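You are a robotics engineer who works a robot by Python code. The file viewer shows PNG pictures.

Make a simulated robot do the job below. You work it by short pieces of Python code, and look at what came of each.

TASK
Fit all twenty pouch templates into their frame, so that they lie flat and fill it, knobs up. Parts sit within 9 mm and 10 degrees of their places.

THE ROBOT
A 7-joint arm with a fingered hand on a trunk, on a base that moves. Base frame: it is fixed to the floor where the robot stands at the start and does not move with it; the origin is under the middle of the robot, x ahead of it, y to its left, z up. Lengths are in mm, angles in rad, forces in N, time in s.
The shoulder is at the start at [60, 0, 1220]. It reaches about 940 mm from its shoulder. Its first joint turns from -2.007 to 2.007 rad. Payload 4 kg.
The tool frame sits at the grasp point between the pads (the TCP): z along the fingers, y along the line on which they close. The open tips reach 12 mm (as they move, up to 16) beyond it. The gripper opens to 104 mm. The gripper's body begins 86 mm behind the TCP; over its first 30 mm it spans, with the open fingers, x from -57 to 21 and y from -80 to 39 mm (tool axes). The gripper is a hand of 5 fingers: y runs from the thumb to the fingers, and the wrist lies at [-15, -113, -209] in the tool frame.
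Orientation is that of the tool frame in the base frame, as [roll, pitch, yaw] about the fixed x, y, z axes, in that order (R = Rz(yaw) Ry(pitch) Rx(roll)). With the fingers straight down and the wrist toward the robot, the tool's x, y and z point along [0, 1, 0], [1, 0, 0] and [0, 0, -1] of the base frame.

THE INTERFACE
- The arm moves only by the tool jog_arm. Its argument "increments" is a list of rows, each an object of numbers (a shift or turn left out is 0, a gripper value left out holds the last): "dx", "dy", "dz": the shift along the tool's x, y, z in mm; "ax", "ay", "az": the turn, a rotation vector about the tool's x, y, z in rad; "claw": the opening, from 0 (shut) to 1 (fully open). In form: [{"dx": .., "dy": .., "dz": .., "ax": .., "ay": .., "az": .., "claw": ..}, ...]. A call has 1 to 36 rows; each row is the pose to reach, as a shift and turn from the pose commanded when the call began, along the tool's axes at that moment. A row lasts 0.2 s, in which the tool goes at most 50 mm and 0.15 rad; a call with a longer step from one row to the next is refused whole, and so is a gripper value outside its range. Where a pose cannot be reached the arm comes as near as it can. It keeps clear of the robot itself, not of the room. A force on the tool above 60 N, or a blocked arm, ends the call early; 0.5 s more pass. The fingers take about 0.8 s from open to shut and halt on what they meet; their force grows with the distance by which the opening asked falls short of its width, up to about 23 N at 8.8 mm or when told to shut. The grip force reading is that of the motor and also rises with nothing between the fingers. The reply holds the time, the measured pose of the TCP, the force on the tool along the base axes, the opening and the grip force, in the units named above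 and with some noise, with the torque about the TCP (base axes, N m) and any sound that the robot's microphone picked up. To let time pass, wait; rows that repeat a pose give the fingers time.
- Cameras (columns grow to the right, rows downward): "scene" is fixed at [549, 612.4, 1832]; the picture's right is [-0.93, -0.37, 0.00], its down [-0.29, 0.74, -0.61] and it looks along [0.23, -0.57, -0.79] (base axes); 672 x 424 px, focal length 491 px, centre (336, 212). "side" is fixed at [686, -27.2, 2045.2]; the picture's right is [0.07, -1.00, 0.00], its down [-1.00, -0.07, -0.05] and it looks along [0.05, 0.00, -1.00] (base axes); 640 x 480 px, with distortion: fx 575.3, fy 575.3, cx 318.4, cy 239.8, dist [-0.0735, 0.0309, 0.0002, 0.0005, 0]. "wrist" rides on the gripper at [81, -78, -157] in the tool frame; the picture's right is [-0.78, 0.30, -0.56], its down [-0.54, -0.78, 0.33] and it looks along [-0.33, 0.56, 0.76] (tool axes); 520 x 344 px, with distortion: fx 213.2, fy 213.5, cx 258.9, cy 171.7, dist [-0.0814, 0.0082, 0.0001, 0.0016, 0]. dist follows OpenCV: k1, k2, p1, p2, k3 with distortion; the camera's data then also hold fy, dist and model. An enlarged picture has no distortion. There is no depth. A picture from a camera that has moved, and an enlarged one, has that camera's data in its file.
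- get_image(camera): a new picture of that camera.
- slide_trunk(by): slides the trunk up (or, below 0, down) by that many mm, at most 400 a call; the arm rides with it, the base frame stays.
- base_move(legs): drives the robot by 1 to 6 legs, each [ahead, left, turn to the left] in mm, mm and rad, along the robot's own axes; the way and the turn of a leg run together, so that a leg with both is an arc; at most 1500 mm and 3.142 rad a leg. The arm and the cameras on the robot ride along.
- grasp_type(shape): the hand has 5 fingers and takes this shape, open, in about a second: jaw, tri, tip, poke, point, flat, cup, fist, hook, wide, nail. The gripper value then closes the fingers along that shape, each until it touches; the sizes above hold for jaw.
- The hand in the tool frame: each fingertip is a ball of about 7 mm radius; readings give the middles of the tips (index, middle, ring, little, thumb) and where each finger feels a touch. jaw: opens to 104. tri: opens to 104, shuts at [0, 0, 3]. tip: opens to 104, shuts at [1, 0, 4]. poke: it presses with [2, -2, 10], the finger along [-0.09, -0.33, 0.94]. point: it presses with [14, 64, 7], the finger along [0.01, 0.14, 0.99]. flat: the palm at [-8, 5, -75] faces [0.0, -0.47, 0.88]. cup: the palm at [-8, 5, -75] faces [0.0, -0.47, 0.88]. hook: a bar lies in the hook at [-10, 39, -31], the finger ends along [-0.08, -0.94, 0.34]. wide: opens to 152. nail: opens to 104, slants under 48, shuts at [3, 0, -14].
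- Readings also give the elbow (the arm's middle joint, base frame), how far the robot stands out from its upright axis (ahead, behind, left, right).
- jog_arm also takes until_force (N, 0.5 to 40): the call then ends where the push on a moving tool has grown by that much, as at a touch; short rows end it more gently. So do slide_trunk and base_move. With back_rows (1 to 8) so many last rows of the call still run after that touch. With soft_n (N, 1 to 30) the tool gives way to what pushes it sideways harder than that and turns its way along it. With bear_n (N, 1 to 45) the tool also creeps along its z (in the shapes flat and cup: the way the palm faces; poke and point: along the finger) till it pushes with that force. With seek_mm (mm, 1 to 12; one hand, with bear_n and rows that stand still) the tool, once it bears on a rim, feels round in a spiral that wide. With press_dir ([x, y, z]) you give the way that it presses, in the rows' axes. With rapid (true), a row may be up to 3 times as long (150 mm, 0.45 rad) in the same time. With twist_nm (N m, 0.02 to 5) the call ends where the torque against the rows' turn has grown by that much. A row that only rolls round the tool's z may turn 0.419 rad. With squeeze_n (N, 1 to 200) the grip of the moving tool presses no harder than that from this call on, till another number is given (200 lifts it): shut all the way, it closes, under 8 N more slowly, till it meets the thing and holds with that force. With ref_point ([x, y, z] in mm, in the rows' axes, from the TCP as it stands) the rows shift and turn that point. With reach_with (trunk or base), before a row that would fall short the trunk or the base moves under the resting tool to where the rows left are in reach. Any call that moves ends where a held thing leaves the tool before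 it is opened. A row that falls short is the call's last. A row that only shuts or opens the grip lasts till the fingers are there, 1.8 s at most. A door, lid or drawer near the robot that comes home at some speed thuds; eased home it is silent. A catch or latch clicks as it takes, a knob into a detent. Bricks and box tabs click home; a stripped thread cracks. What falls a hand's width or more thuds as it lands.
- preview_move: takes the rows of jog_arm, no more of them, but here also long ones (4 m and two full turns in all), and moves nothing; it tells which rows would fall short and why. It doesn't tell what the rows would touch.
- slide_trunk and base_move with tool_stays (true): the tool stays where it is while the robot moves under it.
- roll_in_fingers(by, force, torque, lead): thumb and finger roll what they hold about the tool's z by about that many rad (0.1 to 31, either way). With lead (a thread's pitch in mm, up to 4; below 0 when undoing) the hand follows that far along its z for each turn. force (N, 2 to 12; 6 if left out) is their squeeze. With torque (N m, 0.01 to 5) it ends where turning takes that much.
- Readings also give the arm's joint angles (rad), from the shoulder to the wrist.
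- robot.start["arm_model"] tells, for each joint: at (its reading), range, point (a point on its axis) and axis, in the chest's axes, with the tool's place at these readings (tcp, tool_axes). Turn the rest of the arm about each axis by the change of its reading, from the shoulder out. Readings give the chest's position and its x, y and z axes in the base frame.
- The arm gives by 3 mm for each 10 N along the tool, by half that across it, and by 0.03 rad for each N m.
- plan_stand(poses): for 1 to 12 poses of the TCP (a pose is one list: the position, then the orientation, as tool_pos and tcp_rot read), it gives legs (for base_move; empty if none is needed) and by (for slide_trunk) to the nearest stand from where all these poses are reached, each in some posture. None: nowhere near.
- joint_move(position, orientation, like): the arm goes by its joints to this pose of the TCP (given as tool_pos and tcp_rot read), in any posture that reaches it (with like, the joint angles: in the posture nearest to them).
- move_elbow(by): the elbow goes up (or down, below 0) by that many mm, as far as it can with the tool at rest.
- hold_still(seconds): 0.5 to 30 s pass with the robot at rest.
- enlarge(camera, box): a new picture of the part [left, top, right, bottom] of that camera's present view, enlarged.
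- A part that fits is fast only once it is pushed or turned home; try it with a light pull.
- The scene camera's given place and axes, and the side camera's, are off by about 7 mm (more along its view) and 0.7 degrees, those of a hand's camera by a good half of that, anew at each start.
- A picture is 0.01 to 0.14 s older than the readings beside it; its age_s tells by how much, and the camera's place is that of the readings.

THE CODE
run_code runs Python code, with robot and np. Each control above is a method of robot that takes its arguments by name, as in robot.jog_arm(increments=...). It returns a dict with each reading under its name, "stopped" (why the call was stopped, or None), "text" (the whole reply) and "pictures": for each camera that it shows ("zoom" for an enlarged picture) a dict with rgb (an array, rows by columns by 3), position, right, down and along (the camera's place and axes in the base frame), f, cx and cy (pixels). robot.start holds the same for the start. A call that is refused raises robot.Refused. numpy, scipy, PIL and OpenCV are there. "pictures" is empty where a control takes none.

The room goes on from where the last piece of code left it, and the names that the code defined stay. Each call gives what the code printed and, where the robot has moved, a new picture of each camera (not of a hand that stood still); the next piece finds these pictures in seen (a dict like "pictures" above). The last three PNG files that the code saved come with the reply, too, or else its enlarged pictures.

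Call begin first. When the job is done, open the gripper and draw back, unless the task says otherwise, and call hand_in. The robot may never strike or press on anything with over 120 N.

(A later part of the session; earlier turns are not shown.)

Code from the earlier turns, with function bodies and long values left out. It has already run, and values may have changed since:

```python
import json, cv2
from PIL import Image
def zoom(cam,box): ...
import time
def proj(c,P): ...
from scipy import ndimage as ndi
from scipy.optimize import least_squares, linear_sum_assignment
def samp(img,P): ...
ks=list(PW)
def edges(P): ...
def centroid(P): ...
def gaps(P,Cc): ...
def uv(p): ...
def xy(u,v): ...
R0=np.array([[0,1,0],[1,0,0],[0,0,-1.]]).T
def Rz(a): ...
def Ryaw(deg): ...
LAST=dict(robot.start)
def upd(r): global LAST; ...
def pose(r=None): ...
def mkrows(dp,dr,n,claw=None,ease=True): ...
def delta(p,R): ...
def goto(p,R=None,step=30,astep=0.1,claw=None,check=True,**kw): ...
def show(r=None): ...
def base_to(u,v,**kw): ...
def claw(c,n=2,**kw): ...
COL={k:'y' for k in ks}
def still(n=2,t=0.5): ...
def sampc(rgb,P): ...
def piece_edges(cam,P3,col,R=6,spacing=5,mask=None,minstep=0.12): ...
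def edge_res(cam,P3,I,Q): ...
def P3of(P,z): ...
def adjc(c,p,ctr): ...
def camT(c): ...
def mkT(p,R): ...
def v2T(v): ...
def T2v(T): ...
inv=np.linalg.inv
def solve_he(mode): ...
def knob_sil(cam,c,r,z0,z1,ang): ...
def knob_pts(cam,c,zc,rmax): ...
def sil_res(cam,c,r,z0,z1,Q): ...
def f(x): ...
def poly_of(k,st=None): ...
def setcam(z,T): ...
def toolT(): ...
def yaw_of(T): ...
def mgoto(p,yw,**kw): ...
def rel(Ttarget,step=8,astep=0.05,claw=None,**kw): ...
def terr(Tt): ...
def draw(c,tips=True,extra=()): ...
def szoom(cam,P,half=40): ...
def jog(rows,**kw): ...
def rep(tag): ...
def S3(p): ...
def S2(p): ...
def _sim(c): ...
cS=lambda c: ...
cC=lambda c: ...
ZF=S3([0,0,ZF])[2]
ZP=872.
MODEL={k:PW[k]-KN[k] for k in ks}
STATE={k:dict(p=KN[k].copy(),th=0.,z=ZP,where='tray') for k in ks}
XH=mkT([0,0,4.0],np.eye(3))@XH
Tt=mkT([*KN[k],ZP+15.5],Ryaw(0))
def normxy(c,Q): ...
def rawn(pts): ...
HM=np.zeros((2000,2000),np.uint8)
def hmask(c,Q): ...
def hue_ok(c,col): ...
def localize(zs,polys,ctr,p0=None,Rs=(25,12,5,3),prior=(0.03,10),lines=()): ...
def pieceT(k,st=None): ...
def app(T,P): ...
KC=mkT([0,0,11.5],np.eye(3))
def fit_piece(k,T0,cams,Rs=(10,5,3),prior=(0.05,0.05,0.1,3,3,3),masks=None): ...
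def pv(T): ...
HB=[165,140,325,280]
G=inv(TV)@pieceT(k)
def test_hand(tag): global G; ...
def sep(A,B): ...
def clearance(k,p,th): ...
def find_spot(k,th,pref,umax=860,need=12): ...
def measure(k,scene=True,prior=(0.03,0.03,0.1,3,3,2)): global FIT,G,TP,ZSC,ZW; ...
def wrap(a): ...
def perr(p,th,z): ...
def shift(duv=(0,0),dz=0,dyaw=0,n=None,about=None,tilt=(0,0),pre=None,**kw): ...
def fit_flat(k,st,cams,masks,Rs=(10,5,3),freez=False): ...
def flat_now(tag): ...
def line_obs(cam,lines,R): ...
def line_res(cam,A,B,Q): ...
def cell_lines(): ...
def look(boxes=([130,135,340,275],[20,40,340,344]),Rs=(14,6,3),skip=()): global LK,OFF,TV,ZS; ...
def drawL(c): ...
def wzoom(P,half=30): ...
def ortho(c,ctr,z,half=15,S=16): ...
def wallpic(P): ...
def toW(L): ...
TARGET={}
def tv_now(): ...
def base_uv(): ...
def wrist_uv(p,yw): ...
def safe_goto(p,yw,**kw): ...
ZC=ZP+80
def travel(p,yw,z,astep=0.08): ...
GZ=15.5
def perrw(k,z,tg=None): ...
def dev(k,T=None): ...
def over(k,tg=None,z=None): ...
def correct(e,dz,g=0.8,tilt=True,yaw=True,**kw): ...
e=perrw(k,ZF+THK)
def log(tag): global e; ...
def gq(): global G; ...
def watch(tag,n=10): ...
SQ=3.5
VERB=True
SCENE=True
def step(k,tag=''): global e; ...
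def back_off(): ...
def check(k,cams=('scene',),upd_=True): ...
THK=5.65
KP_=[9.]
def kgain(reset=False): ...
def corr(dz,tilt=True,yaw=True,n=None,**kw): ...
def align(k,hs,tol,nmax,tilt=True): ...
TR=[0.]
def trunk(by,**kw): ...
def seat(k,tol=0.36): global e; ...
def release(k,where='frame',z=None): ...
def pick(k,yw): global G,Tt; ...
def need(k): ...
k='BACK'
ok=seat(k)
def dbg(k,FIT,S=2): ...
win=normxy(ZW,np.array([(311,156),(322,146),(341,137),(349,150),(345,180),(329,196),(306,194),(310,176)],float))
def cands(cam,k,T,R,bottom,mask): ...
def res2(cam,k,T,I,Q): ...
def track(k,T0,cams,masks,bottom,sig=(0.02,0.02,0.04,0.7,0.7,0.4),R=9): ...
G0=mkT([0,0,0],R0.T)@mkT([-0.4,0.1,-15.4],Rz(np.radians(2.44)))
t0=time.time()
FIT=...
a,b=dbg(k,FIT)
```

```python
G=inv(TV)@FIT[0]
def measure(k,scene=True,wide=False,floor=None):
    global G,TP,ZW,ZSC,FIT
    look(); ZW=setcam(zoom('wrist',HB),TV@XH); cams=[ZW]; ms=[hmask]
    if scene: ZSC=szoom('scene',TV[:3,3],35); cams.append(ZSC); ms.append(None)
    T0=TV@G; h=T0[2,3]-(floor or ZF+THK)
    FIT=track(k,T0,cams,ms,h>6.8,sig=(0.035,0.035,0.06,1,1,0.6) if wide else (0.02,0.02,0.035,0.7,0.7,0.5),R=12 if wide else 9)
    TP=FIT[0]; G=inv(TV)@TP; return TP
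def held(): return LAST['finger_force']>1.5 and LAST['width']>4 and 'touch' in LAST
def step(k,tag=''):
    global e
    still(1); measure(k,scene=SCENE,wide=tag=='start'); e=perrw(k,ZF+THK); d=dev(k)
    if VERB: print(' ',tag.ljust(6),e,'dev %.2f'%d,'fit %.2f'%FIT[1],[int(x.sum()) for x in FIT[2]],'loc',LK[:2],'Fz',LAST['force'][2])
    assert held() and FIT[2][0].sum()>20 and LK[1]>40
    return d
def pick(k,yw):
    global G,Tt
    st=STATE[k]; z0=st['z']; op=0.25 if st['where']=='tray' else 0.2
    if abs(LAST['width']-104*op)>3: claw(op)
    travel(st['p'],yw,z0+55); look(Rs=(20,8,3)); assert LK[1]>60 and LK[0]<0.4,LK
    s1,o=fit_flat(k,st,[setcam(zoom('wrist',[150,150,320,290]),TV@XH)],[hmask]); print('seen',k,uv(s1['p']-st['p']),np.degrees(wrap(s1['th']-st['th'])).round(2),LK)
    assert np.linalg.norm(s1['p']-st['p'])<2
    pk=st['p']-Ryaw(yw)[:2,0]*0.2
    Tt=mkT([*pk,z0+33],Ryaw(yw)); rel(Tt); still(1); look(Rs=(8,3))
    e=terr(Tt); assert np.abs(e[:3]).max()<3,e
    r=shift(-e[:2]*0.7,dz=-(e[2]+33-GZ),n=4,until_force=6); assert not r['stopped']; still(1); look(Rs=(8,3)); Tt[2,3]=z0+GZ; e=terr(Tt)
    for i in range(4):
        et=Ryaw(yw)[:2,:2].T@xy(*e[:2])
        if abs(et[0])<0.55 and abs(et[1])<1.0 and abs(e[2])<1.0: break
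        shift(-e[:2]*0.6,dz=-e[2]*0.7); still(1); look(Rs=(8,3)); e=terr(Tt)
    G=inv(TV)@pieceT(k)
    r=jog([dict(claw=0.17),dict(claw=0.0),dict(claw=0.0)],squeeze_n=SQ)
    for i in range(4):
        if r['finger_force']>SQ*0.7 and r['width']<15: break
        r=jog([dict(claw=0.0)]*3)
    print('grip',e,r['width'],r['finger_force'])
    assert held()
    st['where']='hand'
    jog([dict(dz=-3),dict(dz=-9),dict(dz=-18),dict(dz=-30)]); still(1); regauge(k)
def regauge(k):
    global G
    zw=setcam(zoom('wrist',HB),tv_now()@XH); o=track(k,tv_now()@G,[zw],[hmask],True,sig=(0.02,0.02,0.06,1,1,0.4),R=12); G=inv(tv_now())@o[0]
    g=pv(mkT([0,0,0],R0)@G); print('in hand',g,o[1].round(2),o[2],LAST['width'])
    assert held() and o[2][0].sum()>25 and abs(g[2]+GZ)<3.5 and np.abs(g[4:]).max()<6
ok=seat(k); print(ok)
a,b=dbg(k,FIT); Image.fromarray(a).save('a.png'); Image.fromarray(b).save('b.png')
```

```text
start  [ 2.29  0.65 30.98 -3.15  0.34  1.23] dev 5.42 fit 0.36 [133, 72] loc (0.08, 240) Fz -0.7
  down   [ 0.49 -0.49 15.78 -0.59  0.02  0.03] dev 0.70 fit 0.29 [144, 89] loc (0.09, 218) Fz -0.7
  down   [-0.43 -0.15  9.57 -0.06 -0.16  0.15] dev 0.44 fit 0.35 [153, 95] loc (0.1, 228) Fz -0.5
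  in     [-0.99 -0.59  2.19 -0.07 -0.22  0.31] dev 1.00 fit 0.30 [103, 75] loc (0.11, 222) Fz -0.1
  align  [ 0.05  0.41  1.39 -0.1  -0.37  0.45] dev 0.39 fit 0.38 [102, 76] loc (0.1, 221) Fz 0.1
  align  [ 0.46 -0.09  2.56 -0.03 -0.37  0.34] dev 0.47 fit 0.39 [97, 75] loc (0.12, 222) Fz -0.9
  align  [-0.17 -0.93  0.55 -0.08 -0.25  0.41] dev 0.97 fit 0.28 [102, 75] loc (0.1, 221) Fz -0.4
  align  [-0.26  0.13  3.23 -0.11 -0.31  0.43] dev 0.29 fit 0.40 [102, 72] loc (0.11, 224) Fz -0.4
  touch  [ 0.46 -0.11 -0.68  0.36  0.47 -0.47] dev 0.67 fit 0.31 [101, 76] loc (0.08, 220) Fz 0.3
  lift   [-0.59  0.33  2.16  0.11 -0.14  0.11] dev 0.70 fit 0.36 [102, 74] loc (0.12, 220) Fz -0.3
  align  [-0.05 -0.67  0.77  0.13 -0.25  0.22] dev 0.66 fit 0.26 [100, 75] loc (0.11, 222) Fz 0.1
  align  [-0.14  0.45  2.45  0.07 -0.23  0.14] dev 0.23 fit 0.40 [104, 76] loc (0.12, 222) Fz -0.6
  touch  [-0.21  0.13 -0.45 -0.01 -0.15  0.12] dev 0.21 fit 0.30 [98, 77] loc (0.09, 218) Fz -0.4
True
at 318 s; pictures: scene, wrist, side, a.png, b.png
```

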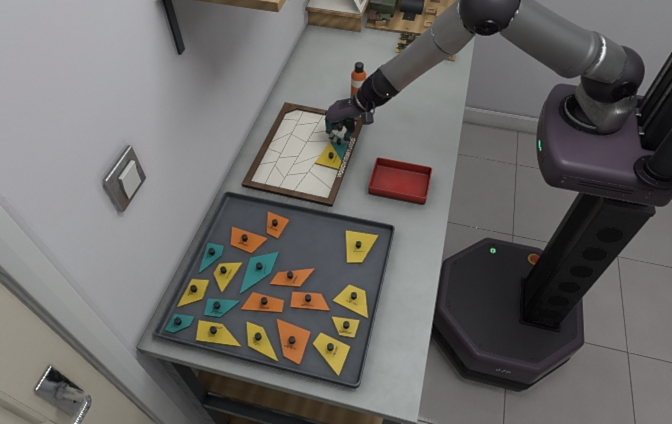

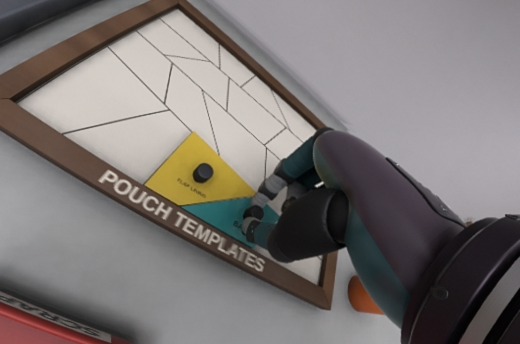

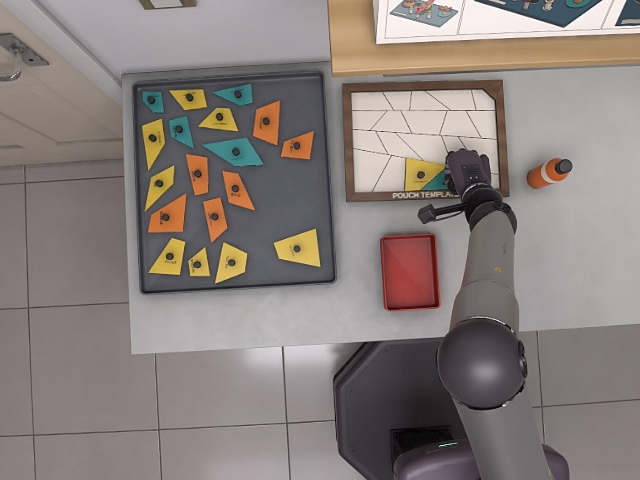

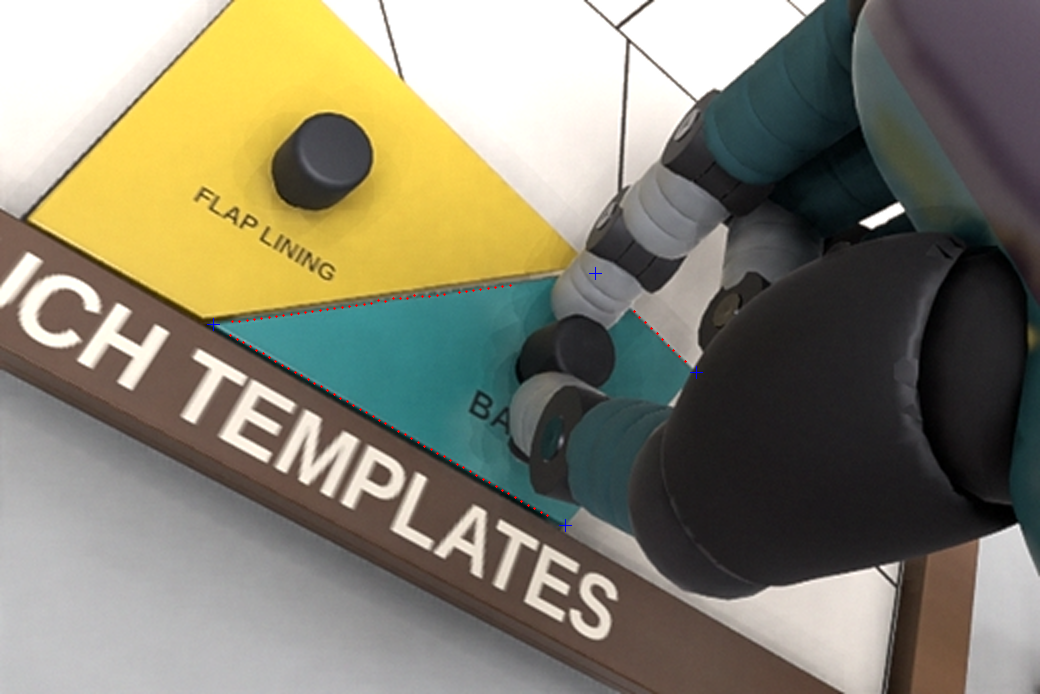

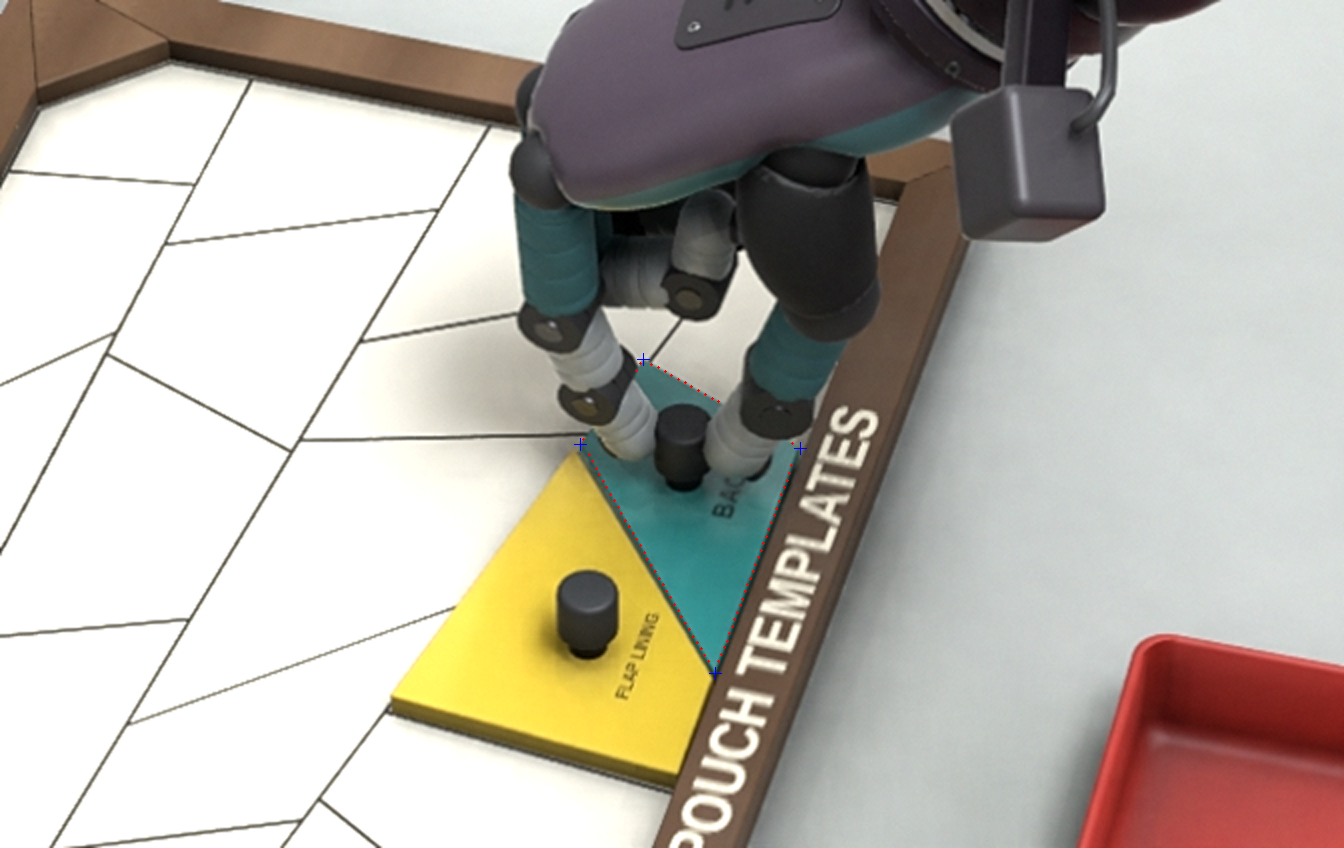

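```python
def seat(k,tol=0.36):
    global e
    step(k,'start'); KP_[0]=9
    if e[2]>20: corr(16-e[2]); step(k,'down'); KP_[0]=1
    if e[2]>12: corr(10.0-e[2]); step(k,'down')
    for tr in range(4):
        assert align(k,(10.0,8.8),0.42,14),'no align'
        trunk(2.2-e[2],until_force=3); d=step(k,'in')
        if e[2]<3.8 and np.hypot(*e[4:6])<2.0: break
        print('caught, retry'); shift(dz=6,n=2); step(k,'start'); corr(9.5-e[2]); step(k,'again')
    else: return False
    for tr in range(6):
        align(k,(2.7,1.4),tol,6,tilt=False)
        trunk(-0.7-e[2]); d=step(k,'touch')
        if e[2]>0.4 and LAST['force'][2]<1.5: trunk(-1.0); d=step(k,'touch2')
        if d<tol+0.08+0.04*tr and e[2]<0.6 and np.hypot(*e[4:6])<1.0: return True
        corr(2.6,tilt=False,n=2); step(k,'lift')
    return False
def survey(save='c.png',verbose=False):
    """measure all placed pieces with the overhead camera"""
    tiles=[cS(zoom('side',b)) for b in ([340,75,446,155],[410,75,516,155],[340,128,446,208],[410,125,516,205])]
    out=[]
    for j in ks:
        st=STATE[j]
        if st['where']!='frame': continue
        s1,o=fit_flat(j,st,tiles,[None]*4,Rs=(6,3)); n=sum(o[2]); tg=TARGET[j]
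        mv=np.abs(poly_of(j,s1)-poly_of(j)).max()
        if (n>6).sum()>=3 and n.sum()>80:
            STATE[j]=s1
        else: print('poor view',j,n)
        out.append('%s %.2f'%(j,dev(j,pieceT(j)))+(' (moved %.2f)'%mv if mv>0.15 else '')+(' fit%.2f'%o[1] if o[1]>0.35 else ''))
    print('survey:',', '.join(out))
    if save: Image.fromarray(zoom('side',[335,70,520,210])['rgb']).save(save)
release(k)
k='FRONT'; pick(k,-6); survey(); print(over(k)); ok=seat(k); print(ok)
if ok: release(k)
```

```text
seen FRONT [0.05 0.02] 0.08 (0.14, 209, array([-3.4, -0.8, -0.4]), array([0.03, 0.04, 0.07]))
grip [-0.44  0.22  0.07  0.13  0.23  0.04] 7.6 3.7
in hand [ -1.88   0.39 -15.05  -2.25  -0.58   0.83] 0.19 [array([ 3, 17, 46,  0,  0,  0, 45, 52])] 9.0
survey: FLAP 0.59 (moved 0.19), BACK 0.32 (moved 0.69)
0.8425855255030115
  start  [ 4.9   0.46 30.77  1.75  0.47 -0.88] dev 5.24 fit 0.44 [135, 134] loc (0.09, 192) Fz -0.3
  down   [-0.45  0.61 15.56  0.14  0.48 -0.72] dev 0.58 fit 0.34 [143, 143] loc (0.09, 166) Fz -0.7
  down   [ 0.11  0.84 11.28  0.11  0.7  -0.83] dev 0.83 fit 0.31 [139, 143] loc (0.09, 164) Fz -0.7
  align  [ 0.05 -0.21  7.87  0.12 -0.64 -0.01] dev 0.28 fit 0.35 [131, 141] loc (0.1, 157) Fz -0.7
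  in     [-0.02 -0.54  2.12  0.17 -0.8   0.08] dev 0.64 fit 0.22 [99, 79] loc (0.09, 148) Fz 0.8
  align  [-0.06  1.15  2.57 -0.04 -0.59  0.2 ] dev 0.98 fit 0.22 [121, 84] loc (0.14, 155) Fz -0.2
  align  [-0.32  1.09  1.56 -0.16 -0.52  0.67] dev 0.91 fit 0.23 [121, 97] loc (0.12, 152) Fz -0.7
  align  [ 0.51 -0.48  1.22  0.24 -0.22 -0.13] dev 0.68 fit 0.22 [101, 79] loc (0.1, 148) Fz 0.6
  align  [ 0.29 -0.64  2.87  0.24 -0.56 -0.02] dev 0.75 fit 0.25 [99, 79] loc (0.09, 148) Fz -0.3
  align  [ 0.31  0.91  2.28 -0.   -0.57  0.21] dev 0.94 fit 0.22 [121, 86] loc (0.15, 157) Fz -0.2
  align  [-0.17 -0.07  1.19 -0.03 -0.48  0.31] dev 0.18 fit 0.27 [108, 83] loc (0.09, 144) Fz -0.4
  touch  [-0.08  0.84  1.2  -0.14 -0.19  0.43] dev 0.80 fit 0.26 [120, 97] loc (0.11, 153) Fz 2.3
  lift   [-0.   -0.14  2.16  0.25 -0.87  0.55] dev 0.28 fit 0.22 [83, 78] loc (0.09, 146) Fz -0.5
  touch  [-0.14 -0.51  0.04  0.29  0.34  0.15] dev 0.69 fit 0.18 [118, 96] loc (0.12, 151) Fz 2.0
  lift   [ 0.14 -0.3   0.81  0.36 -0.11  0.18] dev 0.49 fit 0.19 [114, 85] loc (0.12, 151) Fz -0.3
  align  [-0.01 -0.89  2.51  0.44 -0.32  0.11] dev 1.15 fit 0.23 [98, 79] loc (0.09, 147) Fz -1.0
  align  [-0.08 -0.    1.47 -0.03  0.06  0.37] dev 0.09 fit 0.24 [109, 78] loc (0.09, 146) Fz -0.7
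  touch  [ 0.35 -0.17  0.08 -0.05  0.11  0.16] dev 0.39 fit 0.19 [100, 97] loc (0.11, 156) Fz 2.1
True
at 374 s; pictures: scene, wrist, side, c.png
```

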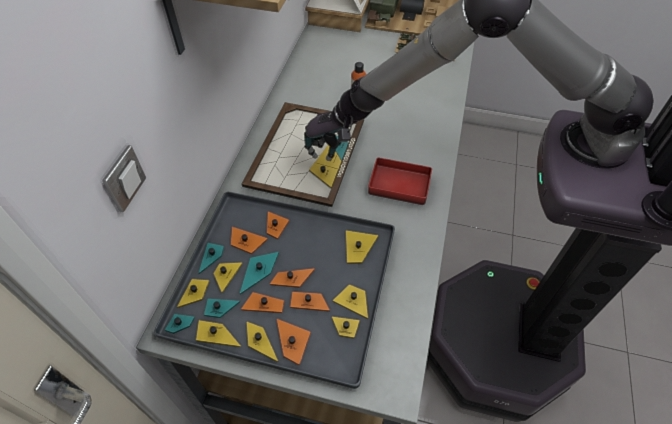

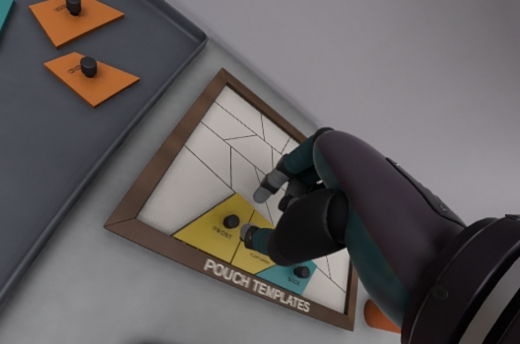

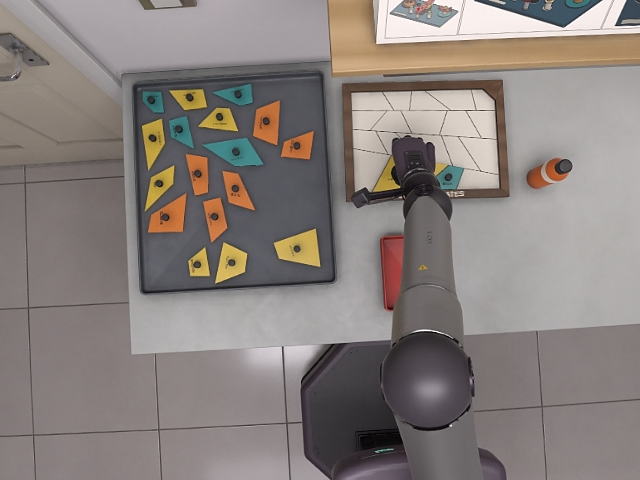

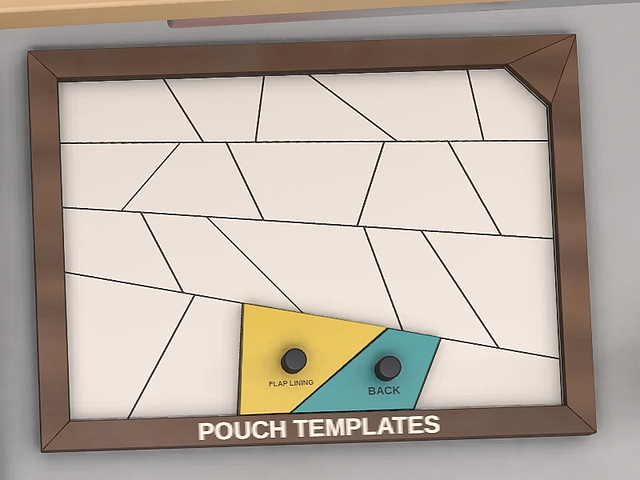

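```python
HELD=[None]
_hm=hmask
def lmask(c,Q):
    m=_hm(c,Q)
    hk=[j for j in ks if STATE[j]['where']=='hand']
    if hk and len(Q):
        Tc=camT(c)@inv(XH)@G; M=MODEL[hk[0]]
        q=cv2.convexHull(np.float32(proj(c,app(Tc,np.vstack([P3of(M,0),P3of(M,-THK)])))))[:,0,:].astype(float)
        d=((Q[None]-q[:,None])*edges(q)[:,None]).sum(2).max(0); m&=d>c['f']*0.02
    return m
def localize(zs,polys,ctr,p0=None,Rs=(25,12,5,3),prior=(0.03,10),lines=()):
    p=np.zeros(6) if p0 is None else p0.copy()
    for z in zs: z['fl']=[z['rgb'][...,i].astype(np.float32) for i in range(3)]
    for R in Rs:
        obs=[(z,P3,*piece_edges(adjc(z,p,ctr),P3,col,R=R,spacing=10,mask=lmask)) for z in zs for P3,col in polys]
        obs=[o for o in obs if len(o[2])]
        lob=[(z,)+line_obs(adjc(z,p,ctr),lines,R) for z in zs] if len(lines) else []
        lob=[o for o in lob if len(o[1])]
        def f(p):
            cz={id(z):adjc(z,p,ctr) for z in zs}
            return np.concatenate([edge_res(cz[id(z)],P3,I,Q) for z,P3,I,Q in obs]+[line_res(cz[id(z)],A,B,Q) for z,A,B,Q in lob]+[p[:3]/prior[0],p[3:]/prior[1]])
        o=least_squares(f,p,loss='cauchy',f_scale=max(0.35,R/8),x_scale=[.01]*3+[2]*3); p=o.x
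    global LCOV; LCOV=np.sqrt(np.diag(inv(o.jac.T@o.jac)))*([57.3]*3+[1]*3)
    return p,np.median(np.abs(o.fun)),len(o.fun)
def measure(k,scene=True,wide=False,floor=None):
    global G,TP,ZW,ZSC,FIT
    look(Rs=(10,4,3)); ZW=setcam(zoom('wrist',HB),TV@XH); cams=[ZW]; ms=[hmask]
    if scene: ZSC=szoom('scene',TV[:3,3],35); cams.append(ZSC); ms.append(None)
    T0=TV@G; h=T0[2,3]-(floor or ZF+THK)
    FIT=track(k,T0,cams,ms,h>6.8,sig=(0.03,0.03,0.06,1,1,0.6) if wide else (0.012,0.012,0.03,0.6,0.6,0.25),R=12 if wide else 8)
    TP=FIT[0]; G=inv(TV)@TP; return TP
def step(k,tag=''):
    global e
    still(1); measure(k,scene=SCENE,wide=tag=='start'); e=perrw(k,ZF+THK); d=dev(k)
    if VERB: print(' ',tag.ljust(6),e,'dev %.2f'%d,'fit %.2f'%FIT[1],[int(x.sum()) for x in FIT[2]],'loc',LK[:2],'G',pv(mkT([0,0,0],R0)@G)[:4],'Fz',LAST['force'][2])
    assert held() and FIT[2][0].sum()>20 and LK[1]>40
    return d
k='GUSSET'; print(need(k)); pick(k,-70); show(); survey(); print(over(k)); show(); ok=seat(k); print(ok)
a,b=dbg(k,FIT); Image.fromarray(a).save('a.png'); Image.fromarray(b).save('b.png')
if ok: release(k)
```

```text
72.88227799959466
seen GUSSET [-0.04  0.03] -0.04 (0.09, 216, array([-1.3, -0.7,  0.8]), array([ 0.12,  0.15, -0.01]))
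grip [-0.19  0.42  0.24  0.1   0.16 -0.31] 9.7 3.2
in hand [  0.39   0.4  -16.54 158.07  -1.18   0.41] 0.27 [array([11, 14, 16, 14, 23, 55,  0,  0])] 9.3
t 391.9 pos [733.1  15.6 918. ] uv [729.41 -75.13] rot [-3.138, 0.003, 0.472] F [0.2, -0.4, -0.2] w 9.3 ff 3.3 q [-0.504, 0.972, -0.627, 1.911, -0.515, 0.25, 1.862] elb [512.5, 233.3, 1417.0] base [214.3, 57.5, 0.118]
survey: FLAP 0.59, BACK 0.32, FRONT 0.13 (moved 0.40)
2.685817712362052
t 402.7 pos [ 904.1 -117.   924.9] uv [ 882.71 -227.85] rot [3.136, 0.006, 1.744] F [0.0, -0.7, -1.2] w 10.6 ff 3.6 q [-0.541, 1.148, -0.792, 1.59, -1.204, -0.525, 1.691] elb [561.5, -13.2, 1363.7] base [254.2, -218.6, 0.12]
  start  [ 2.62  0.8  32.82 -2.96  1.28  1.94] dev 4.23 fit 0.40 [166, 157] loc (0.1, 148) G [ -0.1    0.85 -16.35 155.36] Fz -0.2
  down   [-0.37 -0.9  16.09  0.89  0.64  0.48] dev 1.46 fit 0.46 [154, 139] loc (0.1, 124) G [  0.03   0.49 -16.85 156.5 ] Fz -0.6
  down   [-0.15  0.16 10.43  2.96  0.67  0.43] dev 2.66 fit 0.37 [153, 149] loc (0.1, 116) G [ -0.08   0.18 -16.6  159.48] Fz 0.5
  align  [ 0.22 -0.33  9.09 -1.34  0.15  0.42] dev 1.42 fit 0.30 [171, 140] loc (0.13, 119) G [ -0.14   0.51 -16.4  157.66] Fz 0.2
  align  [-0.36  0.04  9.57 -0.43 -0.02  0.57] dev 0.56 fit 0.31 [174, 147] loc (0.11, 118) G [ -0.19   0.57 -16.22 157.6 ] Fz -1.4
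  align  [-0.08  0.44  8.67 -1.25  0.42  0.43] dev 1.34 fit 0.34 [185, 129] loc (0.11, 118) G [ -0.19   0.91 -16.3  156.29] Fz -0.7
  align  [ 0.14  1.04 10.11 -3.81  0.18  0.33] dev 3.73 fit 0.36 [180, 159] loc (0.12, 118) G [ -0.3    1.43 -16.06 152.71] Fz -0.3
  align  [-0.31 -0.23  9.13  2.68  0.35  0.39] dev 2.03 fit 0.33 [156, 152] loc (0.1, 118) G [ -0.27   0.95 -16.16 155.78] Fz 0.2
  align  [ 0.09  0.03 10.3   0.12  0.27  0.14] dev 0.17 fit 0.32 [178, 154] loc (0.11, 115) G [ -0.22   0.93 -16.19 155.74] Fz 0.1
  in     [ 0.73 -0.33  1.2   0.15  0.36  0.16] dev 0.89 fit 0.19 [112, 120] loc (0.11, 111) G [ -0.12   0.8  -16.47 155.77] Fz -0.9
  align  [-0.17  0.    3.35  0.22  0.11  0.05] dev 0.28 fit 0.19 [112, 94] loc (0.09, 110) G [ -0.15   0.78 -16.49 155.82] Fz -0.5
  touch  [ 0.22 -0.43 -0.17  0.1   0.22  0.19] dev 0.38 fit 0.22 [111, 122] loc (0.12, 109) G [ -0.07   0.61 -16.36 155.71] Fz 1.2
True
at 421 s; pictures: scene, wrist, side, c.png, a.png, b.png
```

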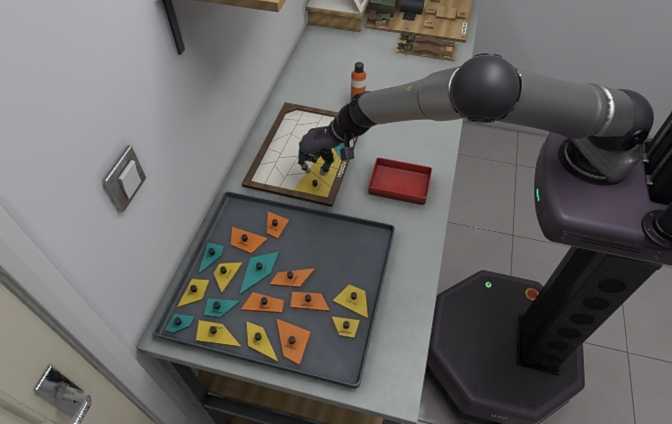

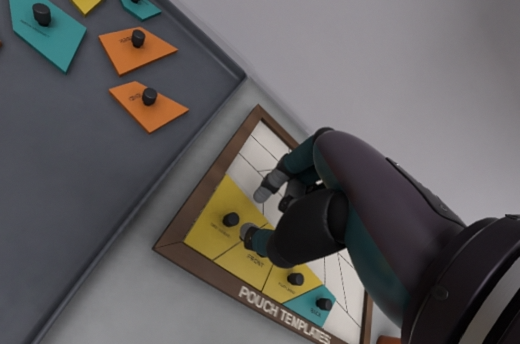

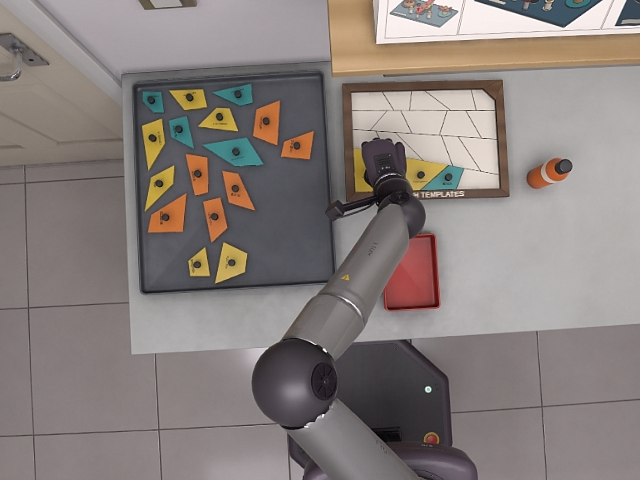

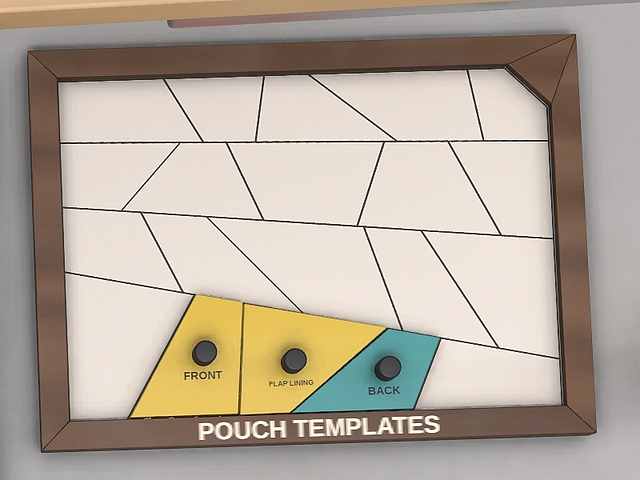

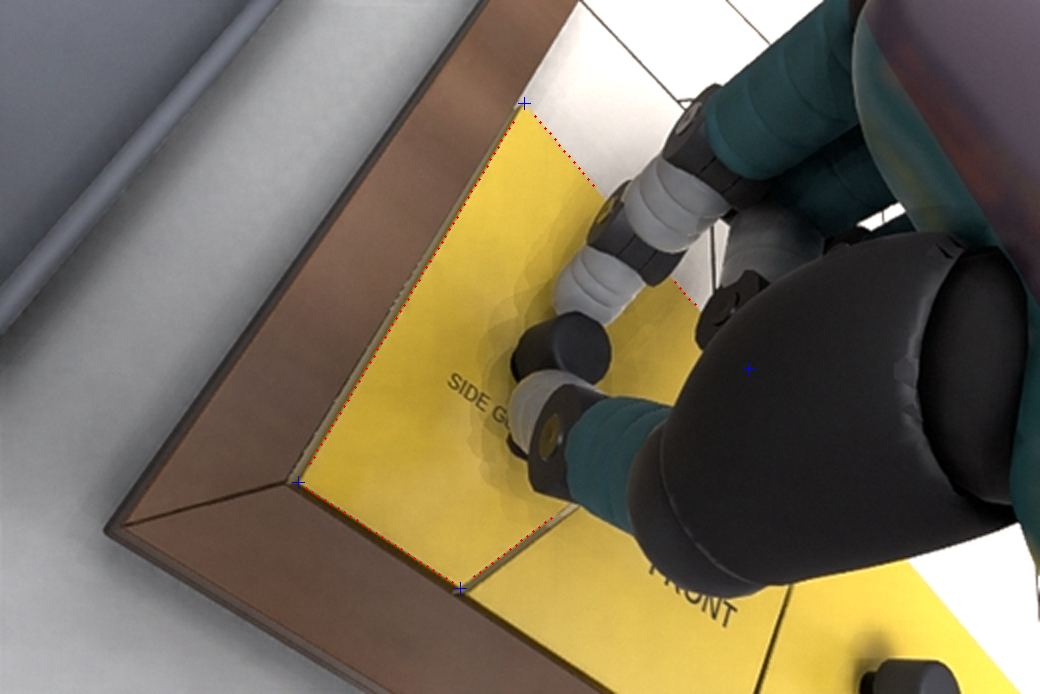

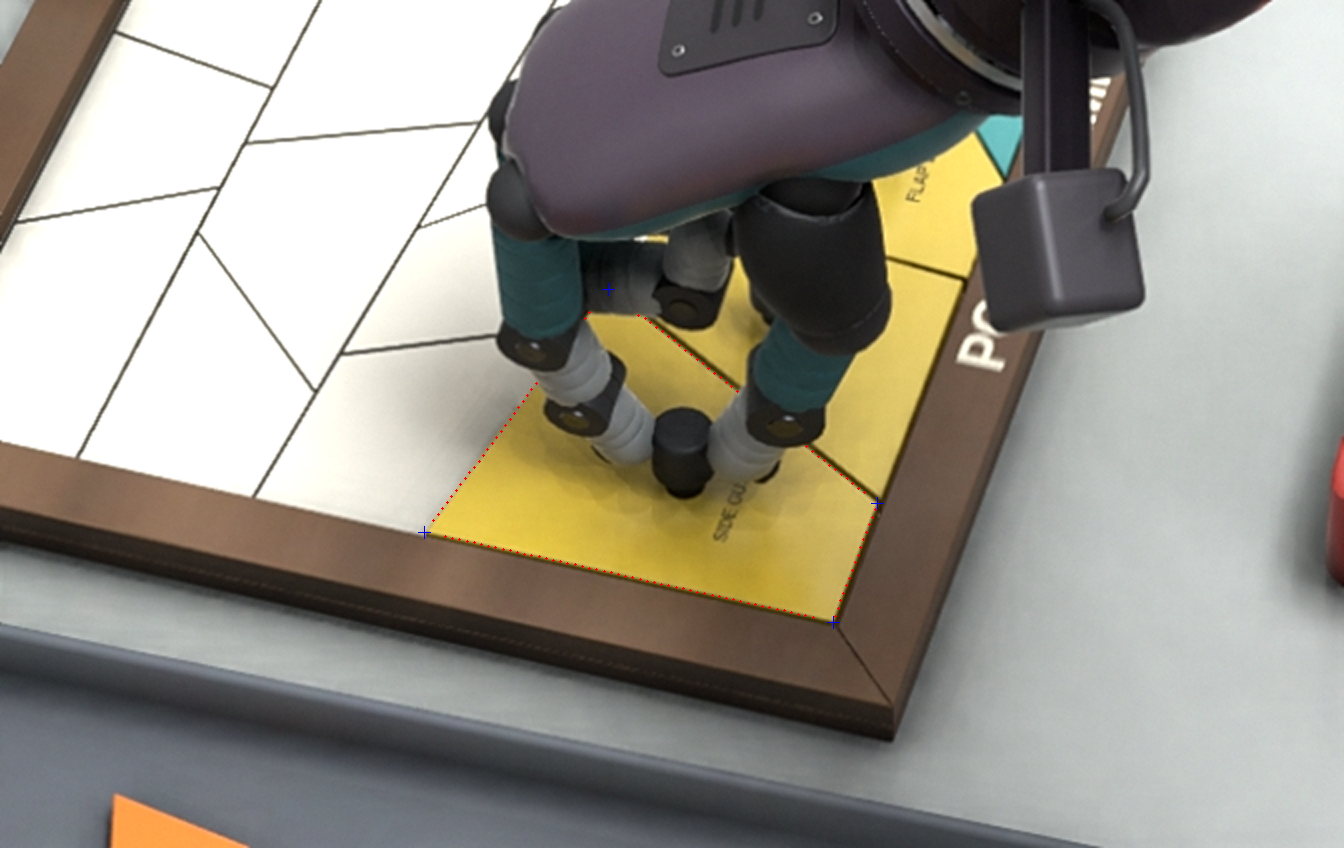

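```python
def corr(dz,tilt=True,yaw=True,n=None,**kw):
    g=kgain(); t=-e[4:6]*0.8 if (tilt and np.hypot(*e[4:6])>0.9) else np.zeros(2)
    dy=-e[3]*(0.85 if abs(e[3])>0.8 else 0.6) if (yaw and abs(e[3])>0.22) else 0.
    if abs(dy)>1 or np.hypot(*t)>0: KP_[0]+=0.1
    n=int(min(30,max(3,abs(dz)/3,abs(dy)/0.3,np.hypot(*t)/0.3)))
    return shift(-e[:2]*g,dz=dz,dyaw=dy,tilt=t,about=TP[:3,3],n=n,**kw)
def do(k_,yw):
    global k
    k=k_; print('==',k,'need',round(need(k),1)); pick(k,yw); 
    if base_uv()[1]>-90: survey()
    print('place yaw',round(over(k),1),LAST['joint angles']); ok=seat(k); print('seated',ok)
    a,b=dbg(k,FIT,S=1); Image.fromarray(np.hstack([np.pad(a,((0,b.shape[0]-a.shape[0]),(0,0),(0,0))),b])).save('a.png')
    assert ok; release(k)
do('SIDEPAD',-70)
```

```text
== SIDEPAD need 78.2
seen SIDEPAD [-0.02  0.05] 0.22 (0.13, 419, array([-2.8,  1.2, -0.7]), array([-0.07,  0.2 ,  0.01]))
grip [ 0.16  0.37  0.1  -0.19  0.12 -0.09] 7.3 3.9
in hand [ -1.13  -0.17 -15.96  64.85   0.57  -0.12] 0.37 [array([ 2, 19,  3, 26, 22,  0,  0, 54])] 6.6
survey: FLAP 0.59, BACK 0.32, FRONT 0.12, GUSSET 0.57 (moved 0.31)
place yaw 6.2 [-0.335, 1.422, -0.887, 0.855, -1.707, -0.642, 2.389]
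  start  [ 0.12  0.2  33.88 -1.91  0.02  1.16] dev 1.51 fit 0.30 [118, 112] loc (0.07, 232) G [ -0.89   0.1  -15.99  63.18] Fz -0.8
  down   [ 1.3   1.05 15.69 -0.31  0.14 -0.1 ] dev 1.47 fit 0.20 [115, 111] loc (0.08, 214) G [ -0.91   0.24 -15.81  63.29] Fz -0.1
  down   [ 0.23 -0.02 10.68  0.23  0.16 -0.03] dev 0.33 fit 0.24 [132, 111] loc (0.07, 191) G [ -0.94   0.28 -15.77  63.31] Fz -1.1
  in     [ 0.18 -0.32  2.22  0.15  0.07 -0.08] dev 0.48 fit 0.23 [100, 91] loc (0.07, 185) G [ -1.04   0.23 -15.9   63.24] Fz -0.3
  align  [-0.09 -0.4   0.29  0.24  0.25 -0.15] dev 0.48 fit 0.15 [100, 91] loc (0.07, 187) G [ -0.98   0.16 -15.92  63.33] Fz -0.4
  align  [-0.25  0.11  2.89  0.17  0.06 -0.19] dev 0.36 fit 0.26 [99, 86] loc (0.08, 187) G [ -1.01   0.22 -15.94  63.26] Fz 0.4
  touch  [-0.49  0.18  0.02  0.43  0.39 -0.2 ] dev 0.78 fit 0.16 [99, 91] loc (0.07, 188) G [ -1.03   0.19 -15.64  63.51] Fz 0.4
  lift   [ 0.53 -0.24  2.12 -0.23  0.04  0.05] dev 0.69 fit 0.23 [100, 91] loc (0.07, 184) G [ -1.1    0.24 -15.84  63.36] Fz 0.7
  align  [-0.15  0.3   1.01 -0.17  0.21 -0.1 ] dev 0.35 fit 0.16 [101, 91] loc (0.07, 181) G [ -1.02   0.19 -15.85  63.42] Fz 0.1
  touch  [ 0.32 -0.1   0.05 -0.14  0.33 -0.09] dev 0.41 fit 0.16 [101, 91] loc (0.07, 186) G [ -1.06   0.18 -15.75  63.45] Fz -1.0
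seated True
at 470 s; pictures: scene, wrist, side, c.png, a.png
```

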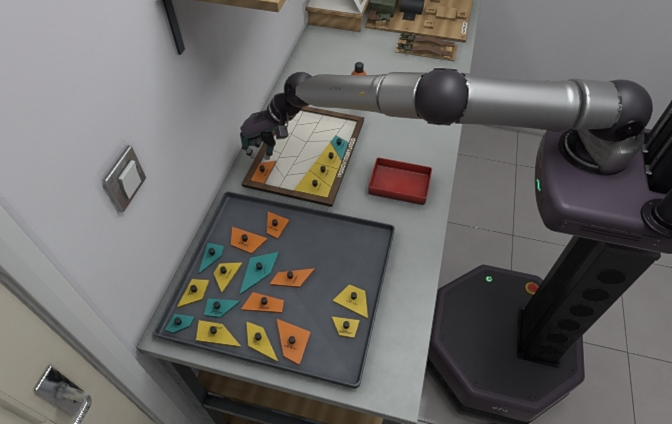

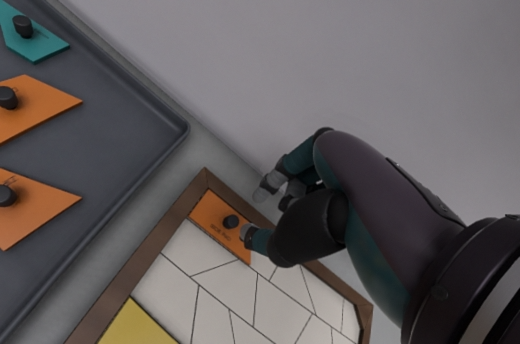

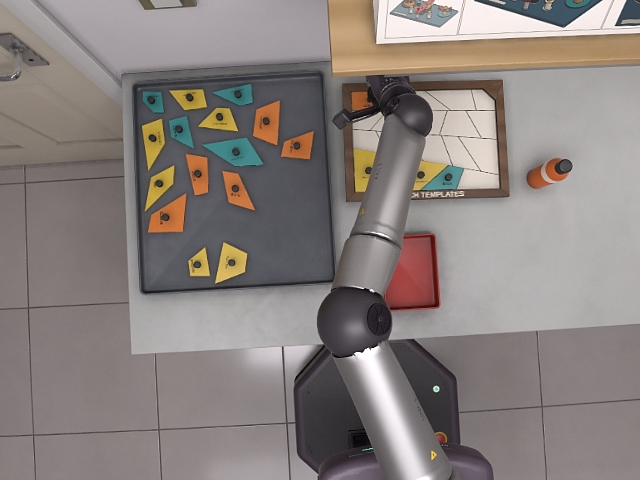

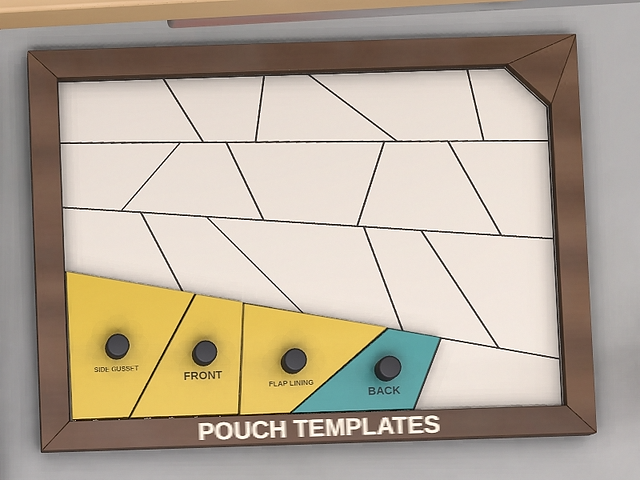

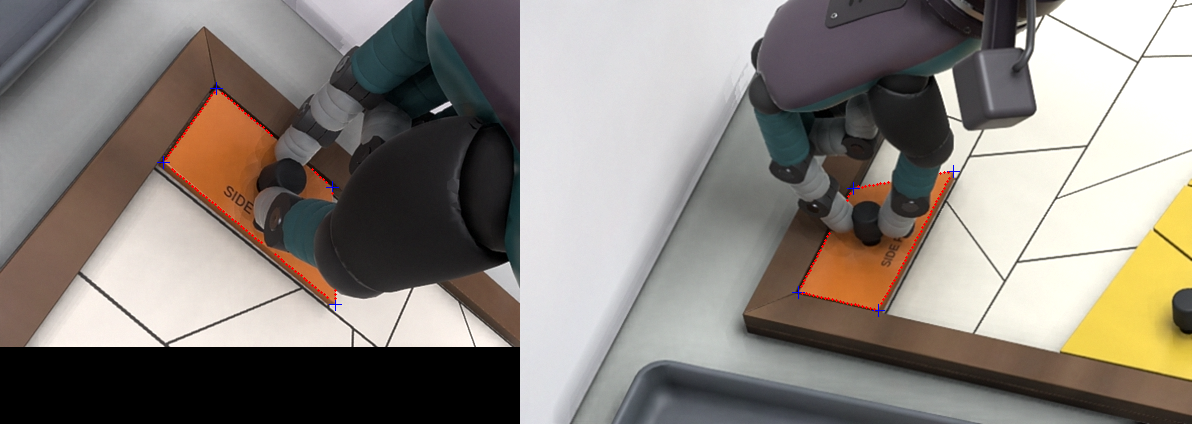

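```python
do('KEEPER',-52)
```

```text
== KEEPER need 76.8
Traceback (most recent call last):
  File "code42", line 10, in do
    k=k_; print('==',k,'need',round(need(k),1)); pick(k,yw);
                                                 ~~~~^^^^^^
  File "code39", line 21, in pick
    travel(st['p'],yw,z0+55); look(Rs=(20,8,3)); assert LK[1]>60 and LK[0]<0.4,LK
    ~~~~~~^^^^^^^^^^^^^^^^^^
  File "code28", line 49, in travel
    safe_goto([*p[:2],ZC],yw,astep=astep)
    ~~~~~~~~~^^^^^^^^^^^^^^^^^^^^^^^^^^^^
  File "code28", line 34, in safe_goto
    assert t.startswith('every row is in reach'),t
           ~~~~~~~~~~~~^^^^^^^^^^^^^^^^^^^^^^^^^
AssertionError: would fall short: row 2, 3, 4 (row 2: joint 7 at its end (1 is at the shoulder); short by 15.0 mm and 0.07 rad; another posture of the arm reaches the last pose; with reach_with the robot looks for a place from which the rows are in reach)
fingertips at the last pose, as now bent (base frame): [[975.0, 263.0, 946.0], [952.0, 272.0, 999.0], [938.0, 263.0, 1007.0], [930.0, 256.0, 1013.0], [946.0, 291.0, 948.0]]
at 482 s; pictures: scene, wrist, side
```

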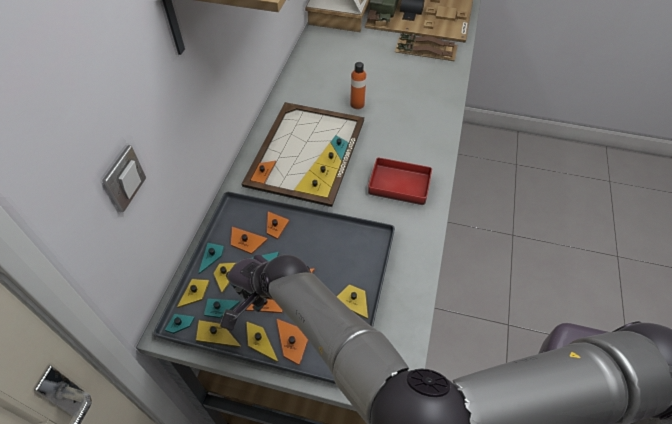

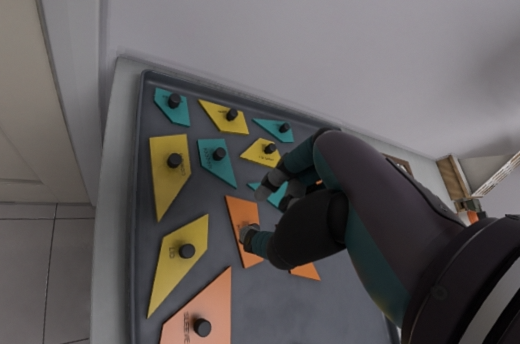

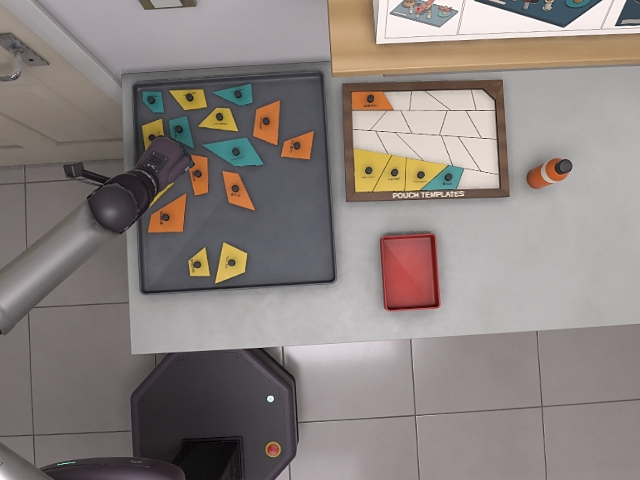

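```python
show()
def reset_posture(force=False):
    q=LAST['joint angles']
    if not force and abs(q[4])<0.9 and abs(q[2])<0.7: return
    T=tv_now()
    if T[2,3]<ZC-10: safe_goto([*T[:2,3],ZC],yaw_of(T))
    b=base_uv(); vv=float(np.clip(b[1],-330,200))
    safe_goto([*xy(770,vv),ZP+190],0); still(1); q0=LAST['joint angles']
    r=upd(robot.joint_move(position=list(LAST['tool_pos']),orientation=list(LAST['tcp_rot']),like=[0,0.5,0,1.9,0,0.1,0])); print('posture',q0,'->',r['joint angles'])
reset_posture(); show()
```

```text
t 482.2 pos [875.6 268.7 951.4] uv [902.1  158.41] rot [3.132, -0.004, 1.179] F [0.6, 0.1, 0.2] w 21.5 ff 0.1 q [-0.539, 1.246, -1.002, 1.497, -1.635, -0.445, 2.634] elb [514.7, 476.1, 1334.2] base [194.2, 266.5, 0.121]
posture [-0.705, 0.735, -1.091, 2.012, -1.459, -0.642, 1.679] -> [0.372, 0.44, 0.26, 2.009, -0.127, 0.066, -0.054]
t 487.2 pos [ 736.6  290.4 1061.5] uv [766.85 197.13] rot [-3.141, 0.005, 1.697] F [0.7, -0.6, -0.4] w 21.5 ff 0.0 q [0.372, 0.44, 0.26, 2.009, -0.127, 0.066, -0.054] elb [397.7, 236.4, 1534.0] base [194.2, 266.6, 0.121]
at 487 s; pictures: scene, wrist, side
```

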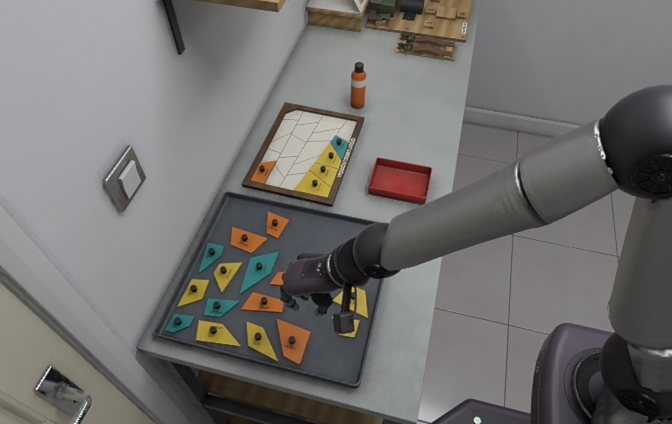

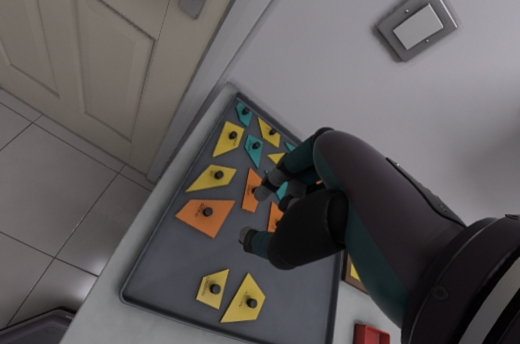

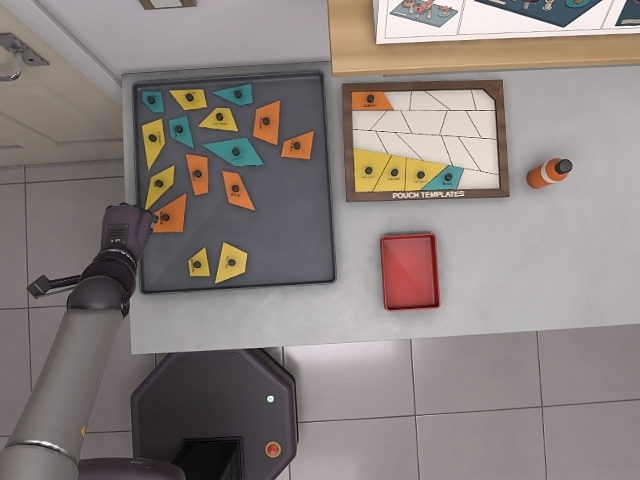

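```python
def do(k_,yw):
    global k
    k=k_; print('==',k,'need',round(need(k),1)); reset_posture(); pick(k,yw); 
    if base_uv()[1]>-90: survey()
    finish(k)
def finish(k):
    print('place yaw',round(over(k),1),LAST['joint angles']); ok=seat(k); print('seated',ok)
    a,b=dbg(k,FIT,S=1); Image.fromarray(np.hstack([np.pad(a,((0,b.shape[0]-a.shape[0]),(0,0),(0,0))),b])).save('a.png')
    assert ok; release(k)
do('KEEPER',-52)
```

```text
== KEEPER need 76.8
seen KEEPER [0.1  0.07] -0.18 (0.1, 294, array([-3. ,  1.1, -0.2]), array([ 0.13, -0.23,  0.13]))
grip [ 0.16 -0.42 -0.63  0.13  0.07 -0.13] 5.7 3.1
in hand [  0.04  -1.46 -14.77  47.48  -0.47   0.4 ] 0.07 [array([ 0,  0,  0,  0, 19,  0,  0,  8])] 5.6
survey: FLAP 0.59, SIDEPAD 0.37 (moved 0.44), BACK 0.32, FRONT 0.12, GUSSET 0.57
place yaw 22.2 [0.188, 1.241, 0.386, 1.011, -0.12, 0.342, -0.452]
  start  [ 0.01  0.03 31.14 -1.58 -0.23  1.18] dev 1.18 fit 0.29 [61, 92] loc (0.12, 271) G [ -1.7    0.06 -15.6   45.9 ] Fz -0.2
Traceback (most recent call last):
  File "code45", line 6, in do
    finish(k)
    ~~~~~~^^^
  File "code45", line 8, in finish
    print('place yaw',round(over(k),1),LAST['joint angles']); ok=seat(k); print('seated',ok)
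                                                                 ~~~~^^^
  File "code40", line 4, in seat
    step(k,'start'); KP_[0]=9
    ~~~~^^^^^^^^^^^
  File "code41", line 37, in step
    assert held() and FIT[2][0].sum()>20 and LK[1]>40
           ^^^^^^^^^^^^^^^^^^^^^^^^^^^^^^^^^^^^^^^^^^
AssertionError
at 513 s; pictures: scene, wrist, side, c.png
```

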